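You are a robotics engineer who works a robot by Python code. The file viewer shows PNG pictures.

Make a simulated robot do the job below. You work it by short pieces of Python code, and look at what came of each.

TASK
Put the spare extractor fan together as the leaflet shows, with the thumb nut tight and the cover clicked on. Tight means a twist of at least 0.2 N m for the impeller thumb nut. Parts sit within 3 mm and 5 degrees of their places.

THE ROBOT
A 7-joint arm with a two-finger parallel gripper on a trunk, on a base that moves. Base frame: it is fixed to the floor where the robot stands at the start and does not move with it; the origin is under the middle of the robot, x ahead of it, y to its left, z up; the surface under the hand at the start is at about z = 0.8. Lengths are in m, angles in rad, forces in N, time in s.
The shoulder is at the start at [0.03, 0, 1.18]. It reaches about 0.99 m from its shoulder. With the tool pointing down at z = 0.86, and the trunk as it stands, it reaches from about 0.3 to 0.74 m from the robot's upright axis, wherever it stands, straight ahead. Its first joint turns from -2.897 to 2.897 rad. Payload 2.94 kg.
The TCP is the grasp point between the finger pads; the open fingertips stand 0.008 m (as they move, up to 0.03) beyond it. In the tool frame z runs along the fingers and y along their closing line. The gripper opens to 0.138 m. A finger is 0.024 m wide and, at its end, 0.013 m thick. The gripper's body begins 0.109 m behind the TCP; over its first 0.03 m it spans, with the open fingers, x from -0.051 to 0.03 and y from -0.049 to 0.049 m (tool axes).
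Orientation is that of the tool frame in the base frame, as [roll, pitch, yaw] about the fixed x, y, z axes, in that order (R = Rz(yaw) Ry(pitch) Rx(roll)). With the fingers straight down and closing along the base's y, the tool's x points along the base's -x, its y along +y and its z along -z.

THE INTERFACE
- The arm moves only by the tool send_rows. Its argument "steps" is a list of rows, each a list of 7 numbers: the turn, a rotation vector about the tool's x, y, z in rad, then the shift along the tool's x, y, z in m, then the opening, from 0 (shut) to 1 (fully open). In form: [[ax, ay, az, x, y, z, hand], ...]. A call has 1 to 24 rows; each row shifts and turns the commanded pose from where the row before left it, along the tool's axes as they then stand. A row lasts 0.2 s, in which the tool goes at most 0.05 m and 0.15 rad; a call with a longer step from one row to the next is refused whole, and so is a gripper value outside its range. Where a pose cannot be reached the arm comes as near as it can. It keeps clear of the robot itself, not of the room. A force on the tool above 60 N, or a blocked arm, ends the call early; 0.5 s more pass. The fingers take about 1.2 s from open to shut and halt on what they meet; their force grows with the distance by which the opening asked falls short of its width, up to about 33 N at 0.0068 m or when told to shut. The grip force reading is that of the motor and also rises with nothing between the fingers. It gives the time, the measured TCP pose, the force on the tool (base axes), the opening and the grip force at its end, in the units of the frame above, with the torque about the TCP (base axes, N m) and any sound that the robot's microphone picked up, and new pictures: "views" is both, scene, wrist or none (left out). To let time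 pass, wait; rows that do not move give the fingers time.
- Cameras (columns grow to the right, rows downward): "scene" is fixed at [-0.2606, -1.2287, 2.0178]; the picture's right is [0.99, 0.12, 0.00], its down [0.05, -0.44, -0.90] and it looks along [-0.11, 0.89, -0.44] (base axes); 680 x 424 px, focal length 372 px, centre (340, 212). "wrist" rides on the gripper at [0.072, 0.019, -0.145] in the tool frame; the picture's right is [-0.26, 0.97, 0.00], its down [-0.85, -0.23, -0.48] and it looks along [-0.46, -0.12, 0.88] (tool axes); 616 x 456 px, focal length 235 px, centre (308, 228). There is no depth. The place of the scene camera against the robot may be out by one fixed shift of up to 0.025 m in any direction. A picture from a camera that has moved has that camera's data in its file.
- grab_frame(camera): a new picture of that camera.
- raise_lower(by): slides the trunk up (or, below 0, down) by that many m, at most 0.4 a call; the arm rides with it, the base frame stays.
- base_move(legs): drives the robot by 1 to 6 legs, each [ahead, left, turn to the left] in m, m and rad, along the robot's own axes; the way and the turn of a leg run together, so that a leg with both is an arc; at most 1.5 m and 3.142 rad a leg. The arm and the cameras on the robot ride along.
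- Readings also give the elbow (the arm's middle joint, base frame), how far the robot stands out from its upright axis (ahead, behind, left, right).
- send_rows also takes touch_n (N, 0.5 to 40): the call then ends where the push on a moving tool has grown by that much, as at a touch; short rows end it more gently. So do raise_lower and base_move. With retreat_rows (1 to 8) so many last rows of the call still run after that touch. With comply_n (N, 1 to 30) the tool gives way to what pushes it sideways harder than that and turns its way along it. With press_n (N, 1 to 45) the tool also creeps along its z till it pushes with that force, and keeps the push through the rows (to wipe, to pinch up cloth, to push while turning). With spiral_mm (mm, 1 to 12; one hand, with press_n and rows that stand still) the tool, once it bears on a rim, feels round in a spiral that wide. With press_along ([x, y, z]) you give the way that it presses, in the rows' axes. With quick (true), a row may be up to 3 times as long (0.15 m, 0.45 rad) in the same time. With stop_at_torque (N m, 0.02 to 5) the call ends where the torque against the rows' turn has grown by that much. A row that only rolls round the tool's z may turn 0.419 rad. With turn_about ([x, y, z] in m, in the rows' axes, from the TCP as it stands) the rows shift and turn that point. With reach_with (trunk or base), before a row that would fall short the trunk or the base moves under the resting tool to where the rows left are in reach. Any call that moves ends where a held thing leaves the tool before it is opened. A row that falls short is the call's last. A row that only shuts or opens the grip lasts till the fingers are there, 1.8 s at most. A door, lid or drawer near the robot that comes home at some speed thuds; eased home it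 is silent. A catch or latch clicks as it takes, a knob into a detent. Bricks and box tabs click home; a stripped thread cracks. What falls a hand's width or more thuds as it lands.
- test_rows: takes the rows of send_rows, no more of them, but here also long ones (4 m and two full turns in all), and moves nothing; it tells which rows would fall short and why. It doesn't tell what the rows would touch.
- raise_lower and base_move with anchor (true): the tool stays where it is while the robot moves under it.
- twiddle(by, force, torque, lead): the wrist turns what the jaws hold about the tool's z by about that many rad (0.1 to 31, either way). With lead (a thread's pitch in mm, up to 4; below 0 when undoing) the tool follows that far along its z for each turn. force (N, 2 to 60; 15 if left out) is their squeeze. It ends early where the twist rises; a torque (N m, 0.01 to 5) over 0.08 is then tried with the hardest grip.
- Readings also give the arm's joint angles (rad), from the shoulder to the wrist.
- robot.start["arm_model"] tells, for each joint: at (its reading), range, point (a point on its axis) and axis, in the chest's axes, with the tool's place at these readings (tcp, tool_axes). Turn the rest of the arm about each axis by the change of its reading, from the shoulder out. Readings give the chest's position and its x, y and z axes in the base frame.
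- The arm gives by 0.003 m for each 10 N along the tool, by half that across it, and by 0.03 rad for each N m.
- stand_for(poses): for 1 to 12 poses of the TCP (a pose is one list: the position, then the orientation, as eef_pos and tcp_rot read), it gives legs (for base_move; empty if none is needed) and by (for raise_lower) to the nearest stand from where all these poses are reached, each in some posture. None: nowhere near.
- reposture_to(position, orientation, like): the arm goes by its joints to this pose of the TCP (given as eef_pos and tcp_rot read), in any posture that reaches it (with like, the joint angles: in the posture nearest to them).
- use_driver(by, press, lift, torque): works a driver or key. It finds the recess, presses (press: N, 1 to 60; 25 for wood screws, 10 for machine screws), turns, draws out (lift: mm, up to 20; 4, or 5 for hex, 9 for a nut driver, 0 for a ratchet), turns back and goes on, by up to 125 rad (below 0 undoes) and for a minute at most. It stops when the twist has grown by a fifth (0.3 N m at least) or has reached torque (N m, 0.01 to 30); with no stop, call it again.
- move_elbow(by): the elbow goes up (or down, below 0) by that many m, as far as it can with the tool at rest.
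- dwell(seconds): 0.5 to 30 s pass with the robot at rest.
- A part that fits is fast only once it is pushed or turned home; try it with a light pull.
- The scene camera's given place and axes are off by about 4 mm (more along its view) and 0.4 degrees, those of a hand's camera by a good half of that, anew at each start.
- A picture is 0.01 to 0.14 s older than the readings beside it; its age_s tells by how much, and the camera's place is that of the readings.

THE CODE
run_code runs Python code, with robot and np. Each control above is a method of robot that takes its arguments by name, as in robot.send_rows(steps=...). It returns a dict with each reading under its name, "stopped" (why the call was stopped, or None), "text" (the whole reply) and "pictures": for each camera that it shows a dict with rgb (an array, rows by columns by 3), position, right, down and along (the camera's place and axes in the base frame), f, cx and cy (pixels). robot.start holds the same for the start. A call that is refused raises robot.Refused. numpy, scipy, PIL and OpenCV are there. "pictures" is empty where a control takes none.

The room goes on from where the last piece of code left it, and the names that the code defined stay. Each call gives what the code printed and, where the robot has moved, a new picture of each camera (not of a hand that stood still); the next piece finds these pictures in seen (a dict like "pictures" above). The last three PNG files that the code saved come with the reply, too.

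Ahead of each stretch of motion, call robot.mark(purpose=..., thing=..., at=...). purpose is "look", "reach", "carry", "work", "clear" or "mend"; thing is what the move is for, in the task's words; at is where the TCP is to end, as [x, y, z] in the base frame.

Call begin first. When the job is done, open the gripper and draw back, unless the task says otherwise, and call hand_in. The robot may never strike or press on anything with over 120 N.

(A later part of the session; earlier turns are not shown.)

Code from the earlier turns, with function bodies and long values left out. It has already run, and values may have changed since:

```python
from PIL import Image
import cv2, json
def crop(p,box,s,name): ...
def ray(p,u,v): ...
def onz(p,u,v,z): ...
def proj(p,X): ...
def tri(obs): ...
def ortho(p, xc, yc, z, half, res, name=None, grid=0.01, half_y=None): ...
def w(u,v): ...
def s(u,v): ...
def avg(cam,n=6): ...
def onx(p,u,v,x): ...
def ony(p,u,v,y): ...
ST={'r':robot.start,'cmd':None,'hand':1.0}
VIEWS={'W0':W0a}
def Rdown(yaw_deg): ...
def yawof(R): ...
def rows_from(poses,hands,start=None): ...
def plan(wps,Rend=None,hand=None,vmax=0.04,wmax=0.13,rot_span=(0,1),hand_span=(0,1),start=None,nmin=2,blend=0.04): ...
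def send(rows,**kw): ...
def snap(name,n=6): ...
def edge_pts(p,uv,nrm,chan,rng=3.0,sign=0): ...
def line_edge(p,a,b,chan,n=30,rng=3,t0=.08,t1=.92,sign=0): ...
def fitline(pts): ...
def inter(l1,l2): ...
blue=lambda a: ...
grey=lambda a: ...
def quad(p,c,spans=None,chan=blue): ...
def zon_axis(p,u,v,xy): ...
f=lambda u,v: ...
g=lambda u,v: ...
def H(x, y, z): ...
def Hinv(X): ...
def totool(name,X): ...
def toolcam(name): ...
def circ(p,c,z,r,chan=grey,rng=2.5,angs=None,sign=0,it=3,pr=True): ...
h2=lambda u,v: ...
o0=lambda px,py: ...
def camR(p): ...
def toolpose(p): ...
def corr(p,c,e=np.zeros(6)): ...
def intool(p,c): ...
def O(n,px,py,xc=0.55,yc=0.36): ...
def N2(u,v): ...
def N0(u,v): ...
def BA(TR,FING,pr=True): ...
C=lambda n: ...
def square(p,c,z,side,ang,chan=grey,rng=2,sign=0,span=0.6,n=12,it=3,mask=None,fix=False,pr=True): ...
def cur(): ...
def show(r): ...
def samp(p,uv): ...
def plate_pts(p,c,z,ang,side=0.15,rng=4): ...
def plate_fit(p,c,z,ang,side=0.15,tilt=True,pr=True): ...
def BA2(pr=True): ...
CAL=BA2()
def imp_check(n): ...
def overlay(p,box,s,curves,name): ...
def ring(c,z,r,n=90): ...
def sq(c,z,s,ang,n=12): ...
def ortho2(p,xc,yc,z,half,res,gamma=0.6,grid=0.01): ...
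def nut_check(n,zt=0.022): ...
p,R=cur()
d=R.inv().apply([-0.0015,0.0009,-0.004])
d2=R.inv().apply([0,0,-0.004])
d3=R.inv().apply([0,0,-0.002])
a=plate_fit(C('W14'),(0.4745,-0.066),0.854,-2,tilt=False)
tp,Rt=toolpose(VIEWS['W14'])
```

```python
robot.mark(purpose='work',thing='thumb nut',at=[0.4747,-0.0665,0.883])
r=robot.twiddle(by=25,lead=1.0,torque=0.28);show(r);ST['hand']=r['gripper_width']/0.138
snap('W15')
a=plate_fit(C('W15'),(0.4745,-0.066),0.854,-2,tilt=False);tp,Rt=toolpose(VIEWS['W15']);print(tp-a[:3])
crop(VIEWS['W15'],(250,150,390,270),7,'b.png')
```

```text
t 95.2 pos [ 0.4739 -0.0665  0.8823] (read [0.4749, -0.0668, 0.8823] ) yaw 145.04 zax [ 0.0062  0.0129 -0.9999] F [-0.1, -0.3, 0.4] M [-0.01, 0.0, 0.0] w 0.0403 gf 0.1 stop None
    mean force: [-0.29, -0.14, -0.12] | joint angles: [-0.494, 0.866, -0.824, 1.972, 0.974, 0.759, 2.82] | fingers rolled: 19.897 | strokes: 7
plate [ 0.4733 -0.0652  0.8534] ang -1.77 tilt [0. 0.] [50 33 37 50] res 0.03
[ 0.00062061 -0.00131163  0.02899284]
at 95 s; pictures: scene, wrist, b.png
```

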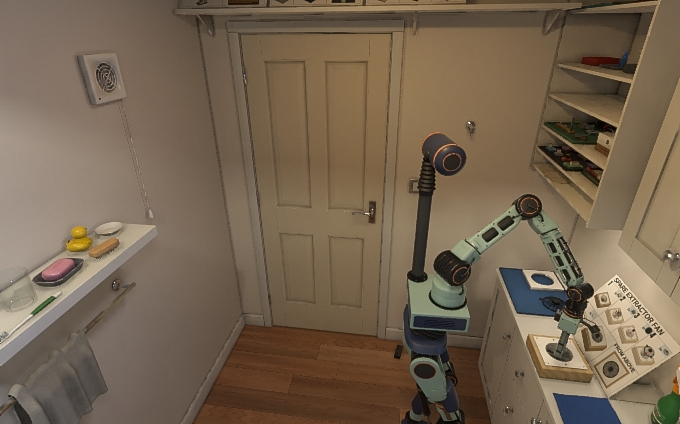

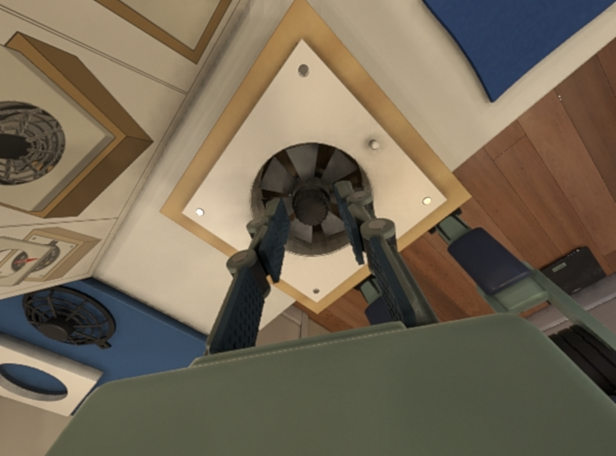

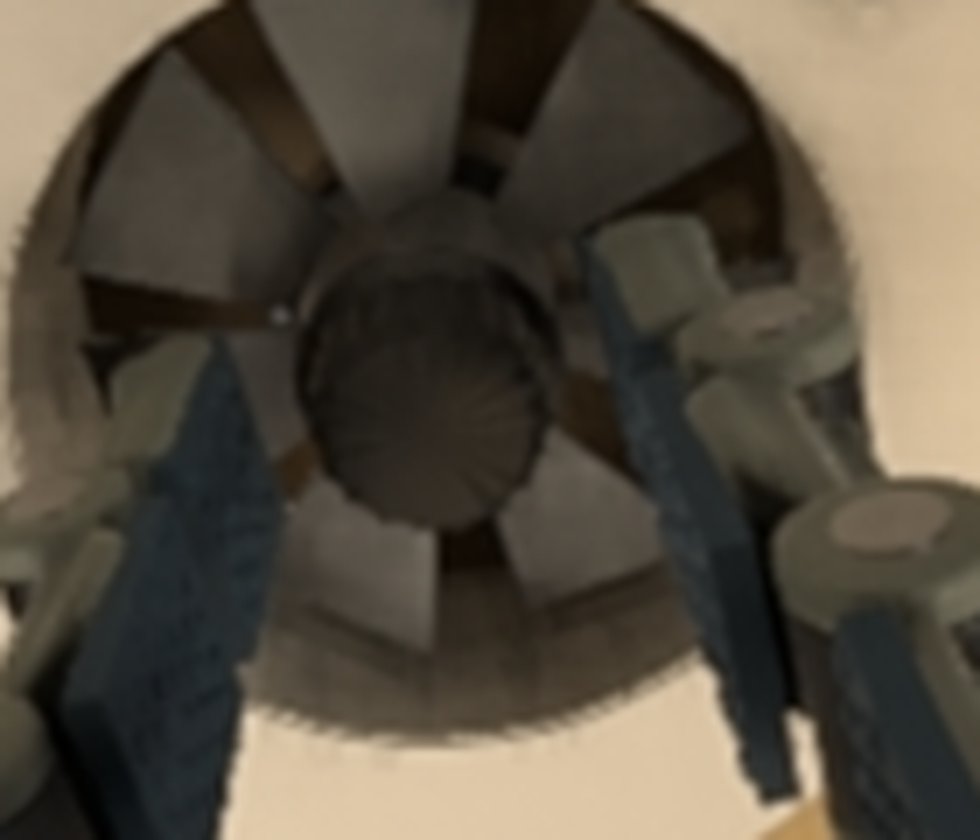

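```python
print(r['text']);print([k for k in r])
p=C('W15')
ims=[]
for dz in (0.006,0.008,0.010):
    ims.append(ortho2(p,a[0],a[1],a[2]+dz,0.025,0.0001,0.5))
    cv2.circle(ims[-1],(250,250),130,(255,0,0),1)
Image.fromarray(np.hstack(ims)).save('a.png')
```

```text
clock: 95.2
eef_pos: [0.4749, -0.0668, 0.8823]
tcp_rot: [-3.126, 0.004, -0.608]
wrist_force: [-0.1, -0.3, 0.4]
mean force: [-0.29, -0.14, -0.12]
moment: [-0.01, 0.0, 0.0]
gripper_width: 0.0403
grip_force: 0.1
joint angles: [-0.494, 0.866, -0.824, 1.972, 0.974, 0.759, 2.82]
elbow: [0.2956, 0.1162, 1.3967]
trunk travel left (down, up): [-0.4, 0.053]
robot x, y, heading: [-0.0029, -0.0015, -0.001]
stands out: [0.543, 0.283, 0.283, 0.283]
chest position: [0.0001, 0.0011, 1.1796]
chest axes: [[1.0, 0.0, 0.0], [0.0, 1.0, 0.0], [0.0, 0.0, 1.0]]
fingers rolled: 19.897
strokes: 7
['stopped', 'text', 'clock', 'eef_pos', 'tcp_rot', 'wrist_force', 'mean force', 'moment', 'gripper_width', 'grip_force', 'joint angles', 'elbow', 'trunk travel left (down, up)', 'robot x, y, heading', 'stands out', 'chest position', 'chest axes', 'fingers rolled', 'strokes', 'pictures']
at 95 s; pictures: a.png
```

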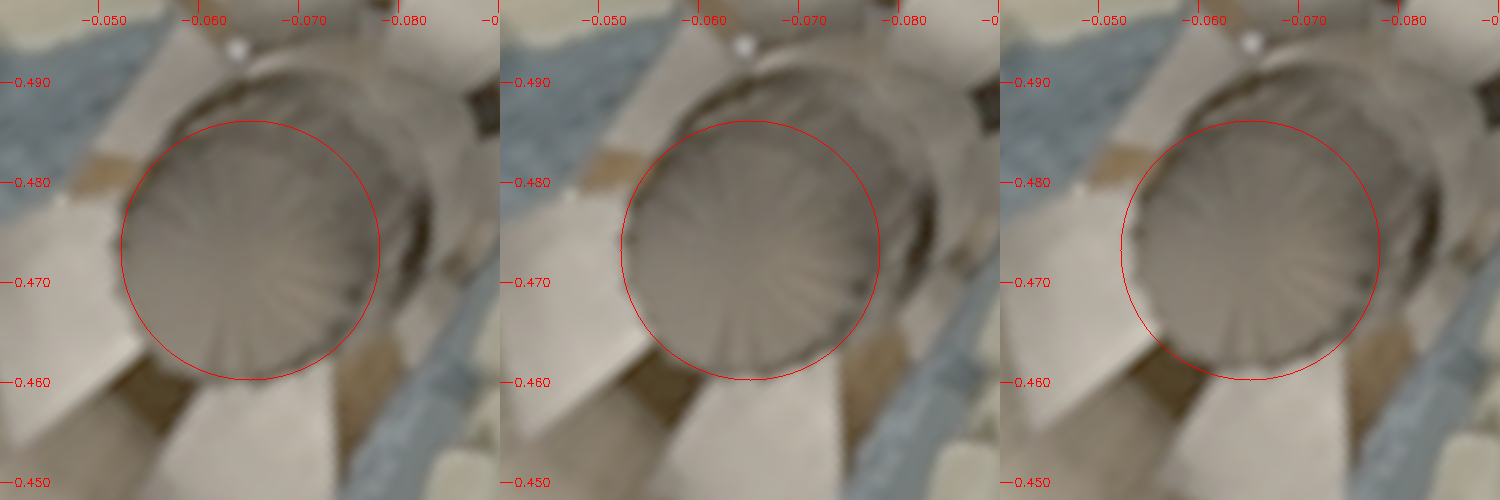

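```python
r=robot.twiddle(by=12,lead=1.0,torque=0.28);show(r);ST['hand']=r['gripper_width']/0.138
snap('W16')
a=plate_fit(C('W16'),(0.4745,-0.066),0.854,-2,tilt=False);tp,Rt=toolpose(VIEWS['W16']);print(tp-a[:3])
p=C('W16');ims=[]
for dz in (0.005,0.007,0.009):
    ims.append(ortho2(p,a[0],a[1],a[2]+dz,0.025,0.0001,0.5))
    cv2.circle(ims[-1],(250,250),130,(255,0,0),1)
Image.fromarray(np.hstack(ims)).save('a.png')
```

```text
t 118.2 pos [ 0.4744 -0.0671  0.8818] (read [0.4737, -0.0658, 0.8809] ) yaw -169.25 zax [ 0.0123  0.0025 -0.9999] F [-0.3, 0.4, -0.6] M [-0.01, -0.01, -0.04] w 0.0403 gf 0.0 stop the twist at the wrist rose to the torque asked for
    mean force: [0.1, -0.12, 0.04] | joint angles: [-0.384, 0.785, -0.661, 1.977, 0.808, 0.651, 2.143] | fingers rolled: 2.583 | strokes: 3 | stopped: the twist at the wrist rose to the torque asked for
plate [ 0.4734 -0.067   0.8537] ang -1.80 tilt [-0. -0.] [50 41 33 40] res 0.05
[ 0.00100382 -0.00012679  0.02812838]
at 118 s; pictures: scene, wrist, a.png
```

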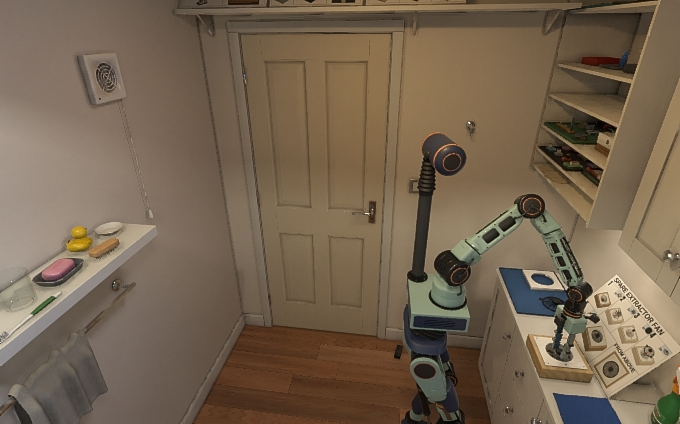

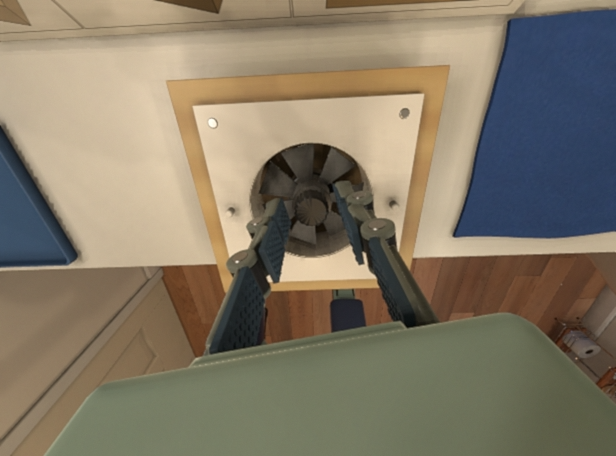

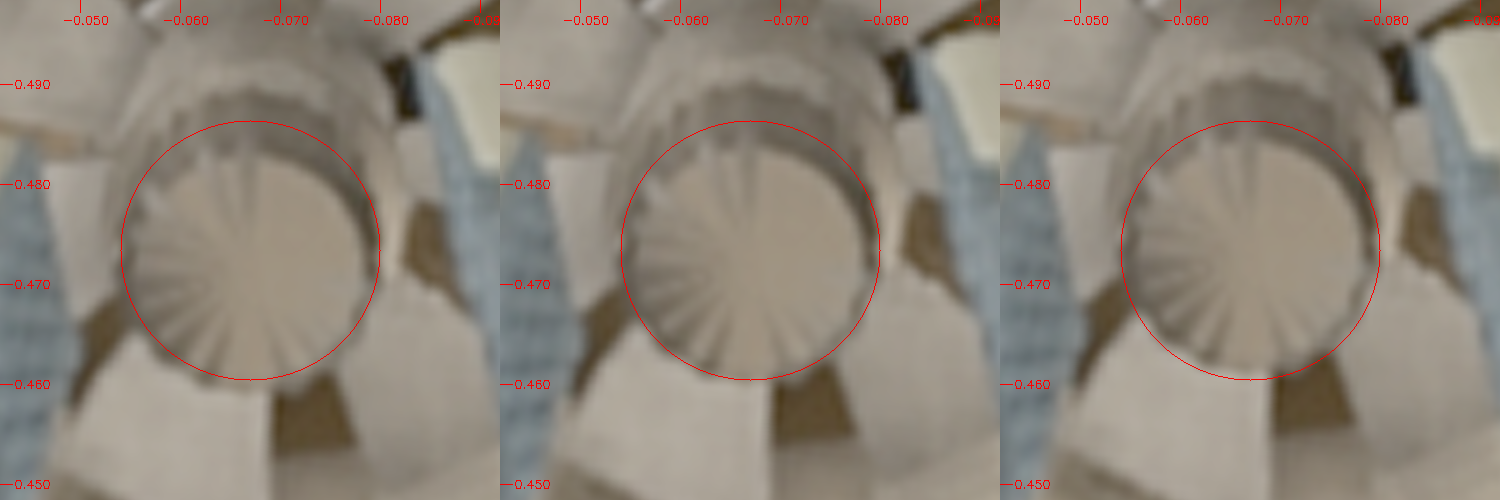

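```python
ims=[ortho2(C(n),0.607,0.295,0.805,0.085,0.00025,grid=0.02) for n in('W0','W4','W9','W10')]
Image.fromarray(np.vstack([np.hstack(ims[:2]),np.hstack(ims[2:])])).save('a.png')
ims=[ortho2(C(n),0.612,0.482,0.820,0.1,0.0003,gamma=1.2,grid=0.02) for n in('W0','W2','W9','W15')]
Image.fromarray(np.vstack([np.hstack(ims[:2]),np.hstack(ims[2:])])).save('b.png')
q=dict(VIEWS['W15']);q['rgb']=np.clip((q['rgb']/255.)**0.7*255*1.1,0,255).astype(np.uint8)
crop(q,(0,260,150,420),7,'c.png')
```

```text
at 118 s; pictures: a.png, b.png, c.png
```

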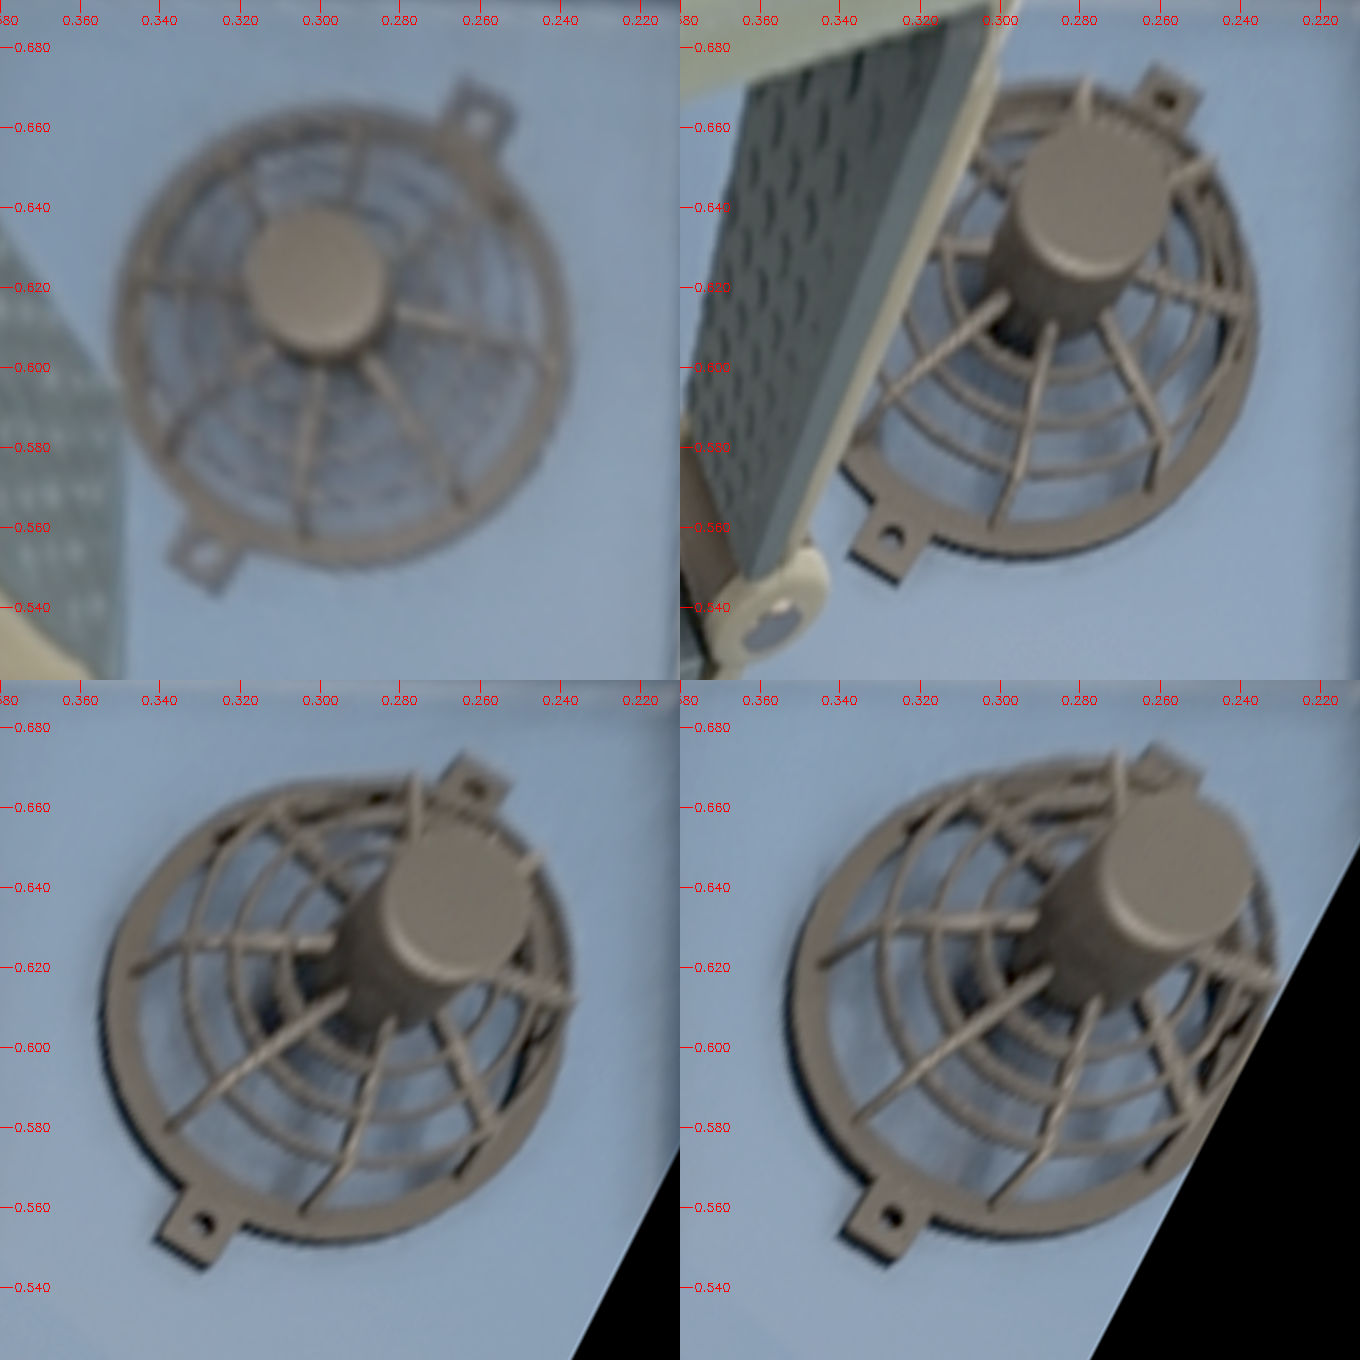

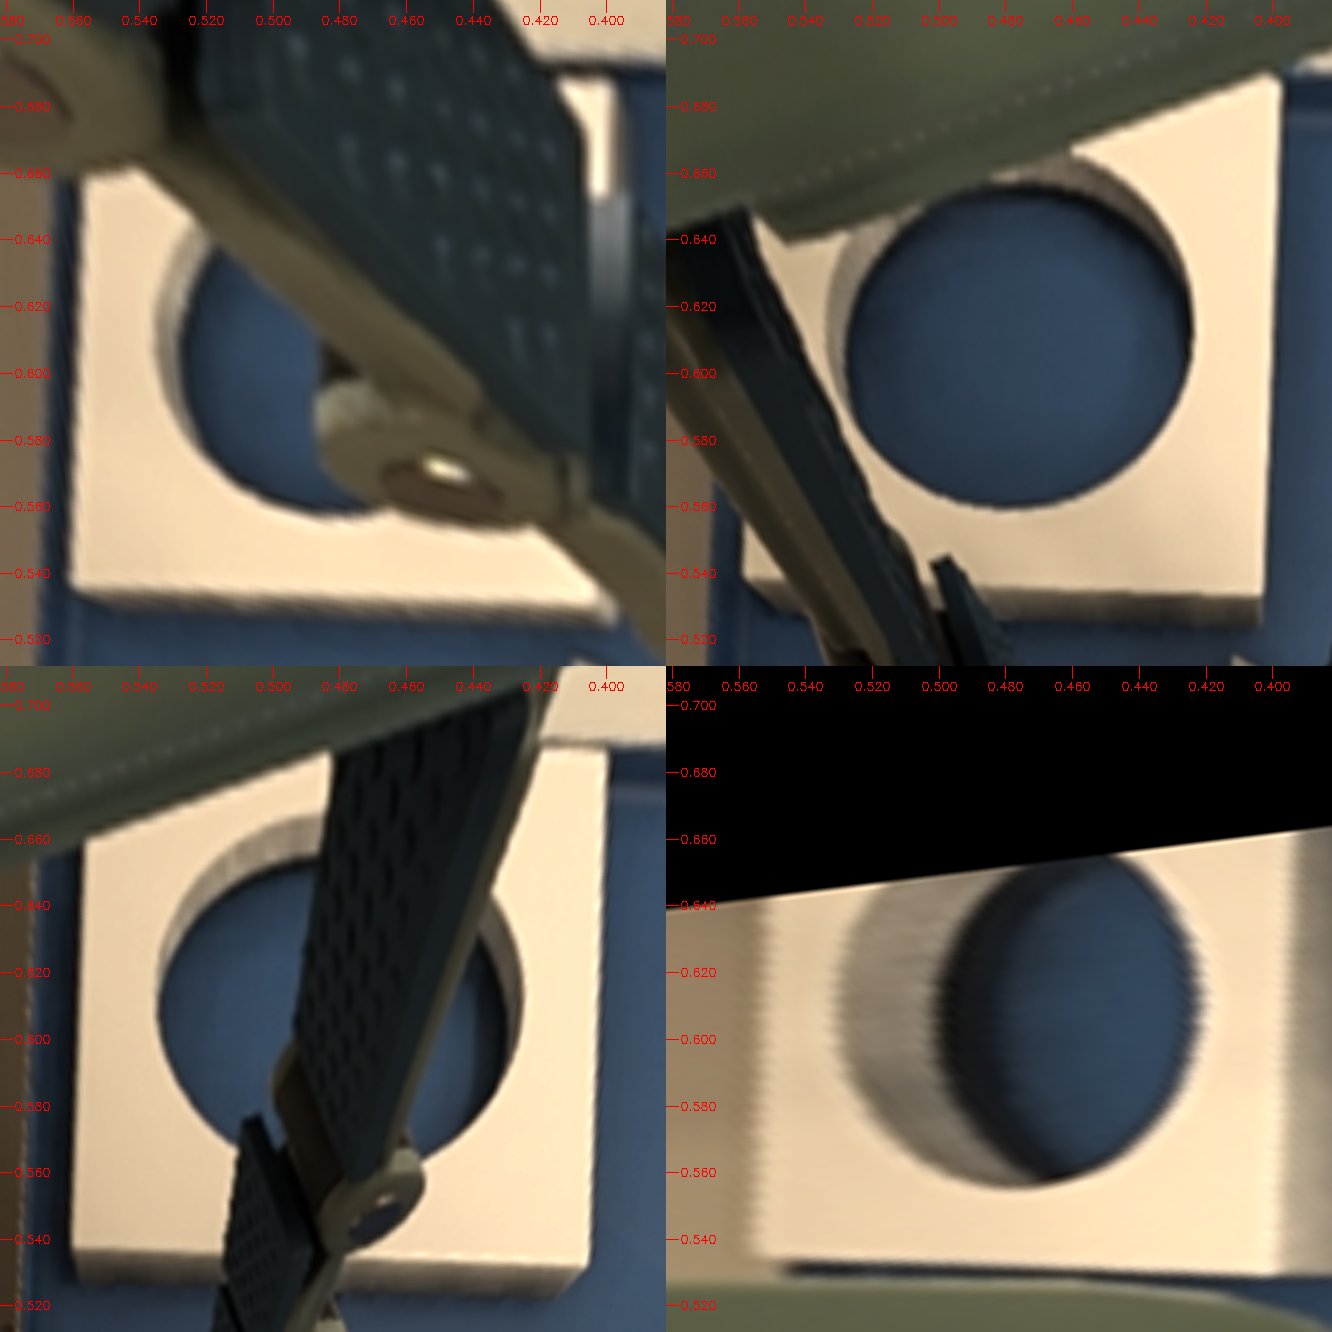

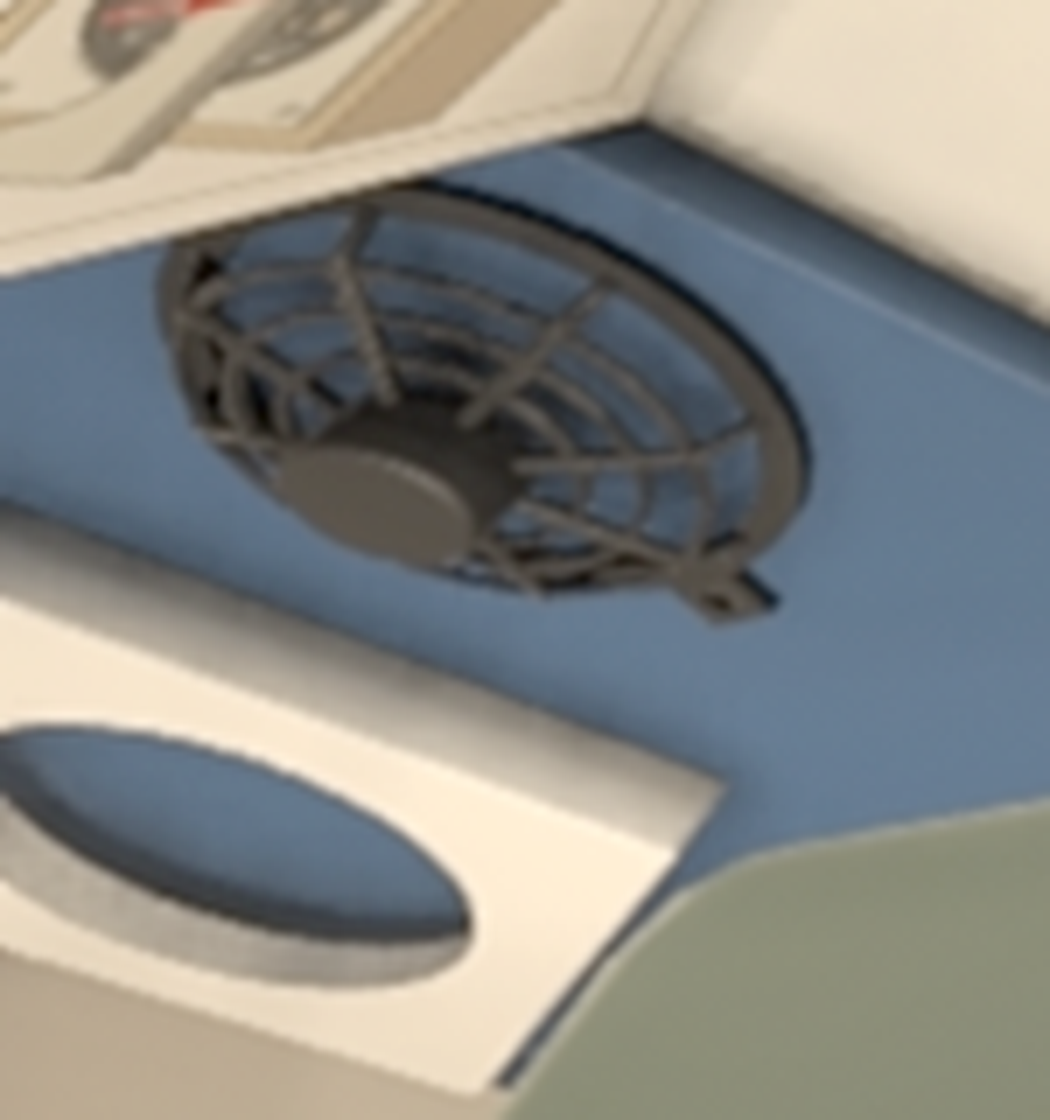

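```python
tgt=(0.6085,0.294,0.89)
rows=plan([(0.4744,-0.067,0.935),(0.53,0.19,0.935),(0.6085,0.294,0.92),tgt],Rdown(-122.6),hand=0.36,hand_span=(0.15,0.9),vmax=0.042,rot_span=(0.12,0.9),blend=0.06)
print(len(rows),robot.test_rows(steps=rows)['text'])
robot.mark(purpose='reach',thing='guard',at=[0.6085,0.294,0.852])
send(rows)
snap('W17');p=C('W17')
Image.fromarray(ortho2(p,0.607,0.295,0.805,0.085,0.00015,grid=0.02)).save('a.png')
```

```text
13 every row is in reach
t 121.3 pos [0.6088 0.2937 0.8901] (read [0.6071, 0.2957, 0.8901] ) yaw -122.51 zax [-6.3e-03 -7.0e-04 -1.0e+00] F [0.7, 0.3, -0.1] M [-0.04, -0.01, 0.01] w 0.0492 gf 0.1 stop None
    joint angles: [-0.717, 1.148, -0.522, 1.033, 0.541, 1.087, 2.349] | joints allow a turn about the tool's z of: [0.698, -5.934]
at 121 s; pictures: scene, wrist, a.png
```

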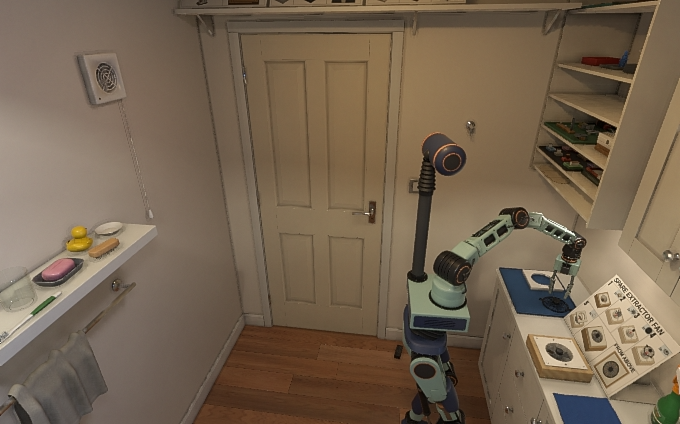

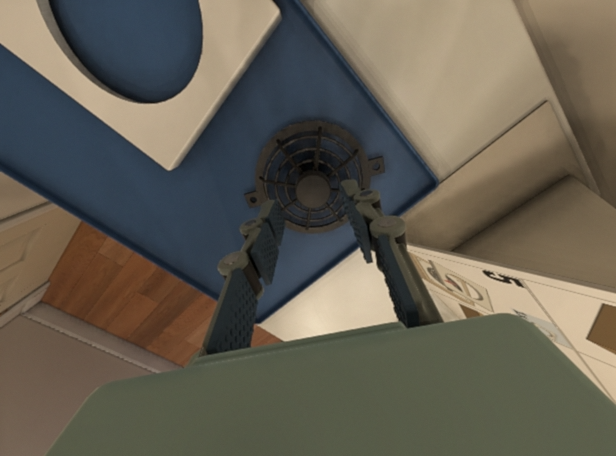

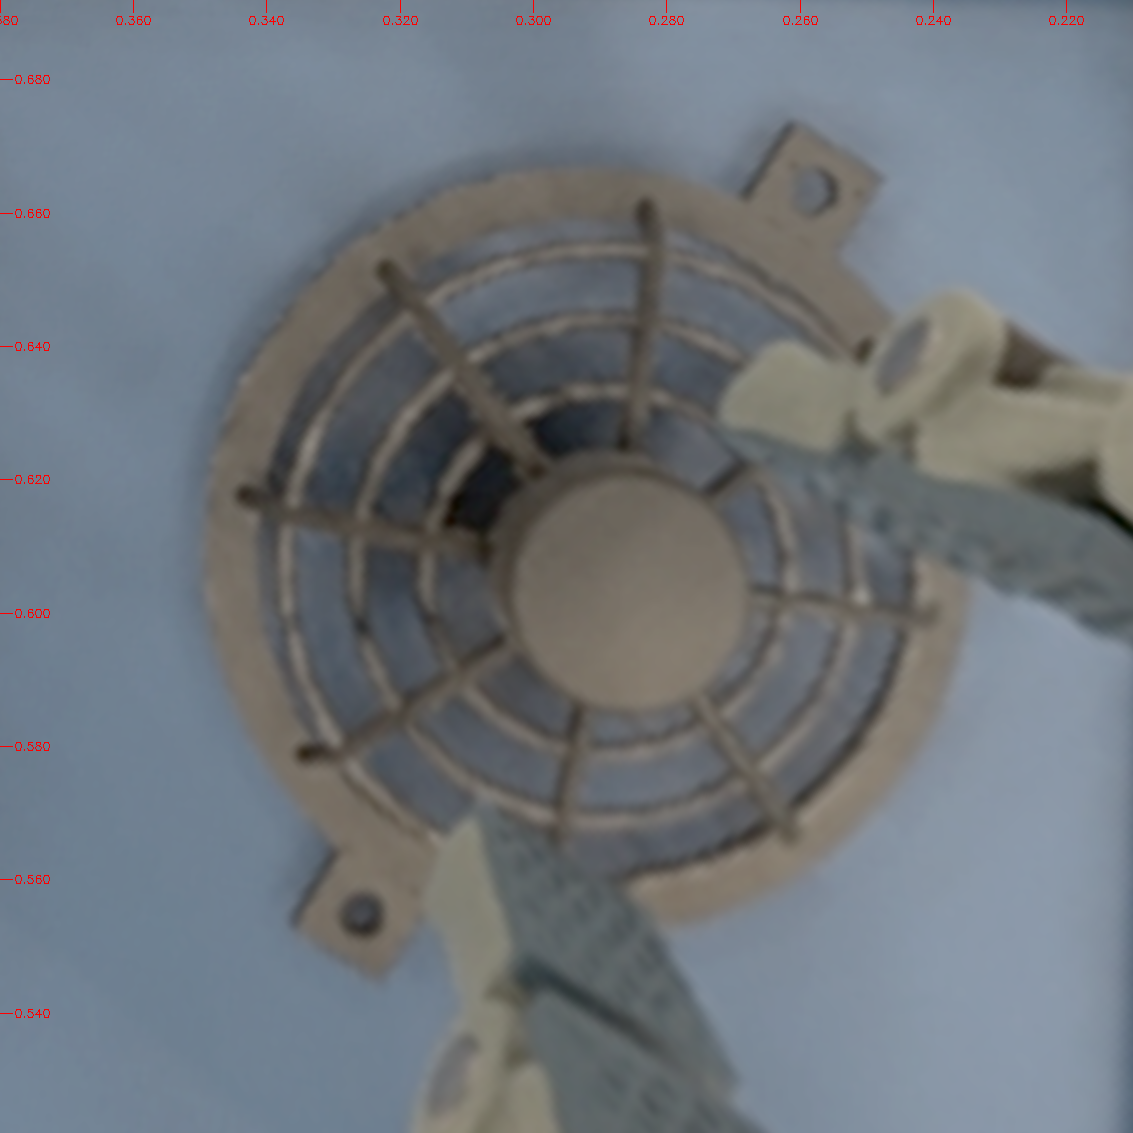

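```python
tgt=(0.6091,0.2917,0.8515)
rows=plan([(0.6091,0.2917,0.87),tgt],Rdown(-121.9),hand=0.33,vmax=0.012,blend=0.02)
print(len(rows),robot.test_rows(steps=rows)['text']);r=send(rows)
snap('W18');p=C('W18')
Image.fromarray(ortho2(p,0.609,0.292,0.829,0.04,0.0001)).save('a.png')
c,rr=circ(p,(0.6091,0.2917),0.829,0.016,sign=-1,rng=3)
```

```text
6 every row is in reach
t 123.0 pos [0.6078 0.2929 0.8513] (read [0.6083, 0.2936, 0.8512] ) yaw -121.88 zax [ 0.0057  0.0017 -1.    ] F [-0.3, -0.4, 0.3] M [-0.02, -0.01, 0.0] w 0.0464 gf 0.1 stop None
    joint angles: [-0.71, 1.203, -0.503, 1.04, 0.553, 1.018, 2.33] | joints allow a turn about the tool's z of: [0.873, -5.934]
circle z 0.829 [0.6085 0.2925] dia 0.0309 med res mm 0.18
at 123 s; pictures: scene, wrist, a.png
```

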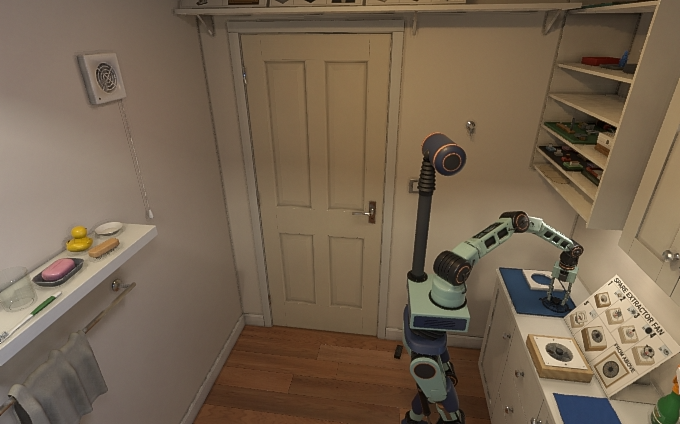

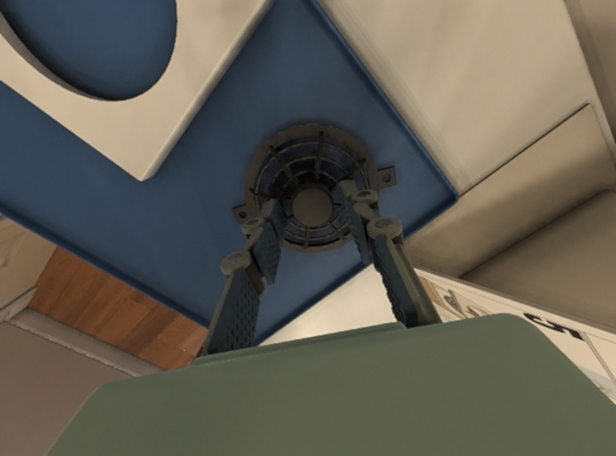

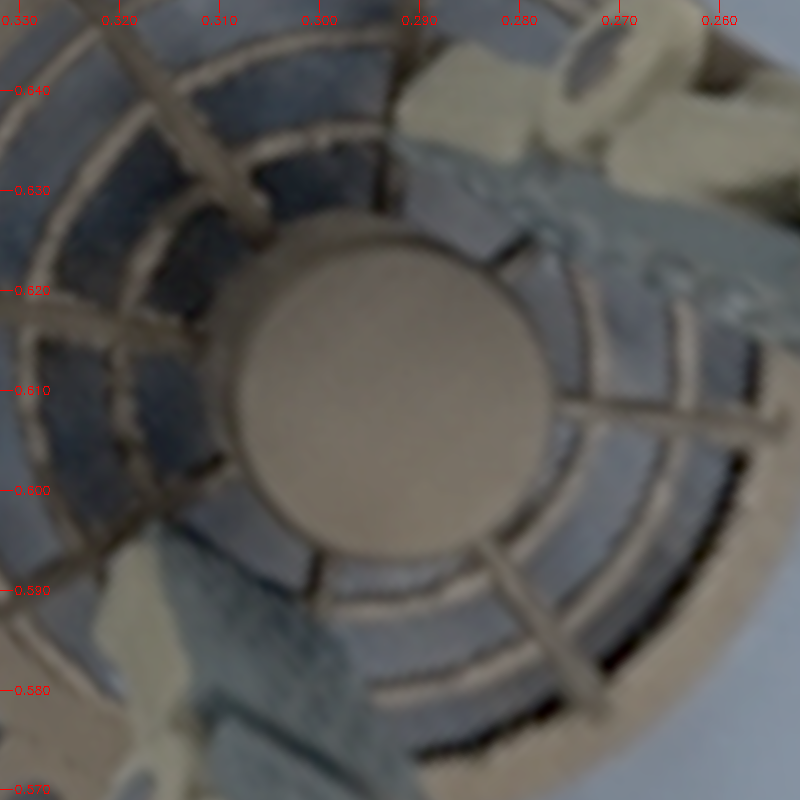

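```python
send([[0,0,0,0,0,0,0.17]])
snap('W19')
tgt=(0.4745,-0.0665,0.916)
robot.mark(purpose='carry',thing='guard',at=[0.4745,-0.0665,0.902])
rows=plan([(0.606,0.293,0.92),(0.50,0.19,0.94),(0.4745,-0.06,0.94),tgt],Rdown(-1.8),vmax=0.042,rot_span=(0.08,0.95),blend=0.06)
print(len(rows),robot.test_rows(steps=rows)['text']);send(rows)
snap('W20');p=C('W20');a=plate_fit(p,(0.4745,-0.066),0.854,-2,tilt=False)
crop(p,(190,90,430,290),5.5,'b.png')
```

```text
t 123.7 pos [0.6079 0.2918 0.8521] (read [0.6087, 0.2935, 0.8516] ) yaw -121.98 zax [ 4.3e-03  5.0e-04 -1.0e+00] F [0.0, -0.2, -0.3] M [0.0, -0.04, 0.01] w 0.0331 gf 27.0 stop None
    mean force: [-0.09, -0.02, -0.04] | joint angles: [-0.709, 1.201, -0.503, 1.042, 0.553, 1.016, 2.328] | joints allow a turn about the tool's z of: [0.873, -5.934]
21 every row is in reach
t 128.3 pos [ 0.4747 -0.0669  0.9147] (read [0.4748, -0.0668, 0.914] ) yaw -1.73 zax [-0.0042 -0.001  -1.    ] F [1.3, 0.1, -1.0] M [-0.01, -0.01, -0.01] w 0.0331 gf 27.5 stop None
    joint angles: [0.075, 0.597, -0.089, 1.965, 0.087, 0.586, -0.192] | joints allow a turn about the tool's z of: [4.014, -3.84]
plate [ 0.4746 -0.0664  0.8546] ang -1.74 tilt [-0.  0.] [26 44 50 33] res 0.04
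at 128 s; pictures: scene, wrist, b.png
```

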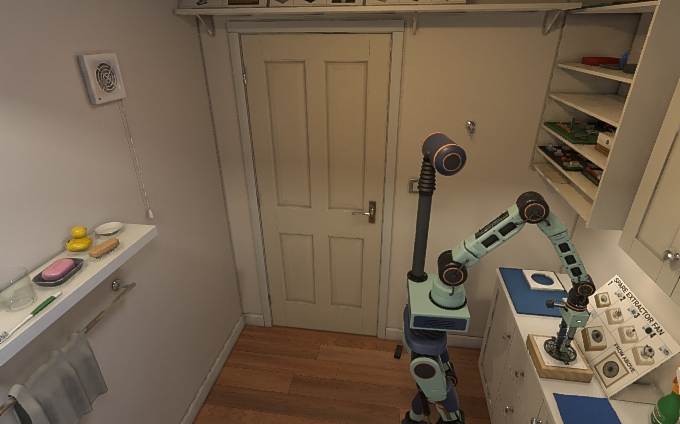

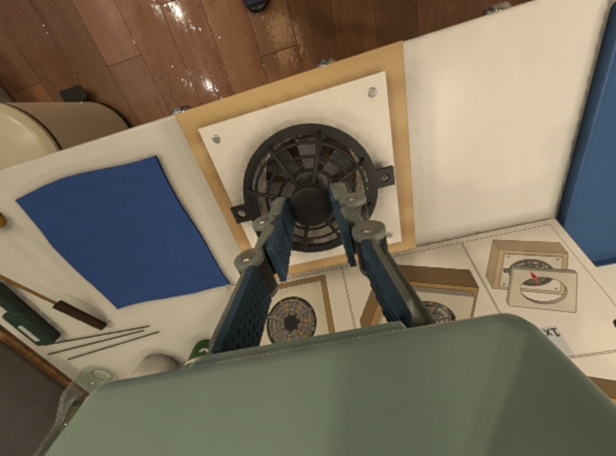

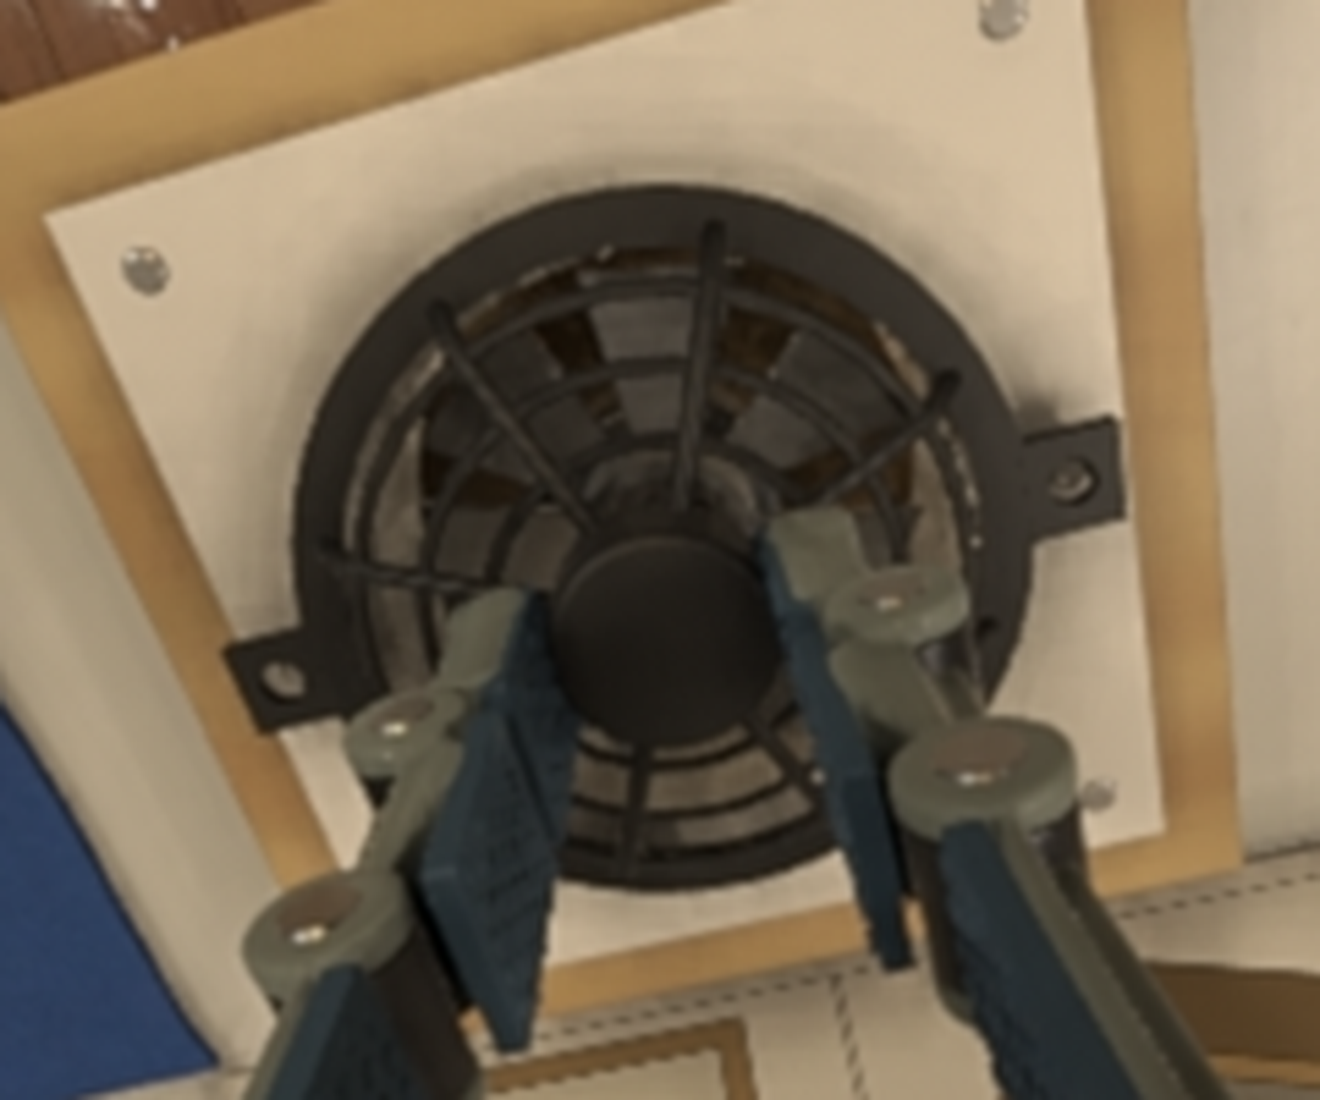

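```python
def guard_check(n,show_=True):
    p=C(n);a=plate_fit(p,(0.4745,-0.066),0.854,-2,tilt=False);tp,Rt=toolpose(VIEWS[n])
    uL=(190+1074/5.5-.5,90+479/5.5-.5);uR=(190+284/5.5-.5,90+680/5.5-.5)
    z=tp[2]-0.047
    for k in range(3):
        L=onz(p,*uL,z);R_=onz(p,*uR,z);z=p['position'][2]-(p['position'][2]-z)*0.128/np.linalg.norm(L-R_)
    m=(L+R_)/2;ang=np.degrees(np.arctan2(-(L-R_)[0],(L-R_)[1]))
    print('holes: tool z %.4f'%(tp[2]-z),'over plate %.4f'%(z-a[2]),'need mm',np.round((a[:2]-m[:2])*1e3,2),'turn %.2f'%(np.degrees(a[3])-ang))
    c,rr=circ(p,m,z,0.057,angs=np.r_[-25:25:3,115:245:3],sign=1);print('  ring need',np.round((a[:2]-c)*1e3,2))
    im=ortho2(p,a[0],a[1],z,0.03,0.00012,grid=0) if False else None
    ims=[]
    for sgn in(1,-1):
        q=a[:2]+sgn*0.064*np.array([-np.sin(a[3]),np.cos(a[3])])
        im=ortho2(p,q[0],q[1],z,0.012,0.00004,grid=0);cv2.circle(im,(300,300),int(.0025/.00004),(255,0,0),1);cv2.drawMarker(im,(300,300),(255,0,0));ims.append(im)
    Image.fromarray(np.hstack(ims)).save('a.png')
    return a,m,z
a,m,z=guard_check('W20')
```

```text
plate [ 0.4746 -0.0664  0.8546] ang -1.74 tilt [-0.  0.] [26 44 50 33] res 0.04
holes: tool z 0.0475 over plate 0.0127 need mm [0.82 0.83] turn 0.03
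circle z 0.8672584688417222 [ 0.4742 -0.0674] dia 0.1156 med res mm 0.07
  ring need [0.38 1.01]
at 128 s; pictures: a.png
```

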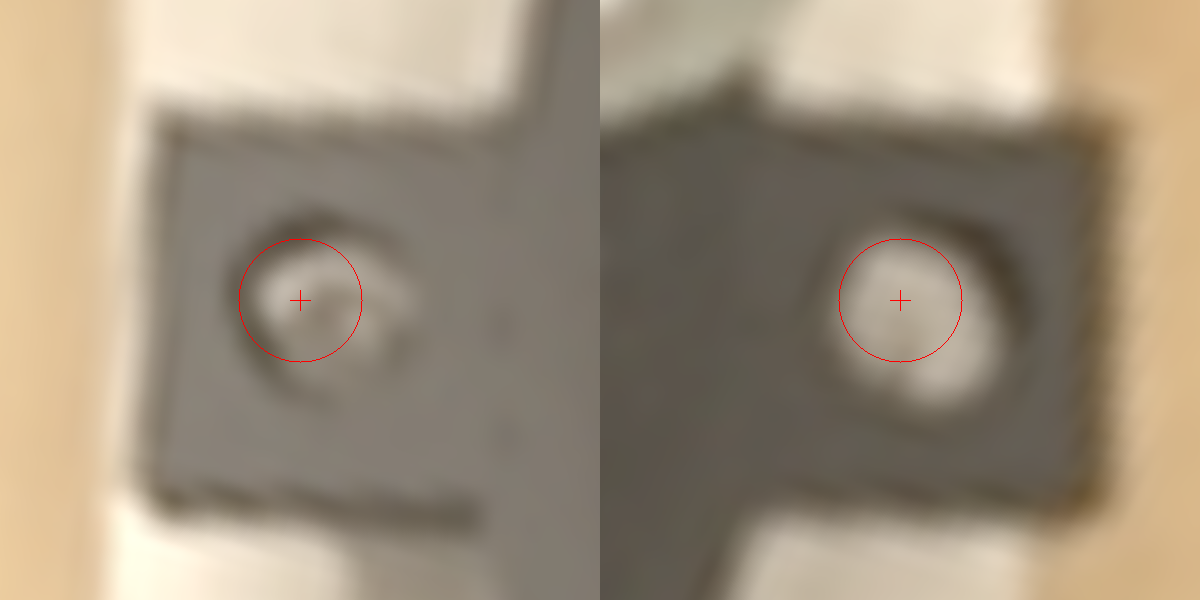

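```python
p,R=cur()
d=R.inv().apply([0.0004,0.0009,-0.002]);d3=R.inv().apply([0,0,-0.003]);d4=R.inv().apply([0,0,-0.002])
send([[0,0,0,*d,.17]]+[[0,0,0,*d3,.17]]*2+[[0,0,0,*d4,.17]]*4,touch_n=4)
snap('W21');a,m,z=guard_check('W21')
crop(VIEWS['W21'],(190,90,430,290),5.5,'b.png')
```

```text
t 129.5 pos [ 0.4757 -0.0664  0.9107] (read [0.4758, -0.0642, 0.911] ) yaw -1.77 zax [-0.0052 -0.003  -1.    ] F [0.2, -0.1, -1.1] M [-0.06, -0.01, 0.0] w 0.0331 gf 27.3 stop stopped in row 3: the force on the tool changed by as much as was asked; the commanded pose now lies on the row's line, as far along as the tool got
    joint angles: [0.07, 0.604, -0.089, 1.963, 0.087, 0.581, -0.187] | joints allow a turn about the tool's z of: [4.014, -3.84] | stopped in row 3: the force on the tool changed by as much as was asked; the commanded pose now lies on the row's line, as far along as the tool got
plate [ 0.4748 -0.0676  0.8532] ang -1.70 tilt [-0.  0.] [24 43 50 33] res 0.05
holes: tool z 0.0474 over plate 0.0101 need mm [ 0.05 -0.68] turn 0.08
circle z 0.8632647167389391 [ 0.4751 -0.0671] dia 0.1156 med res mm 0.06
  ring need [-0.38 -0.52]
at 129 s; pictures: scene, wrist, a.png, b.png
```

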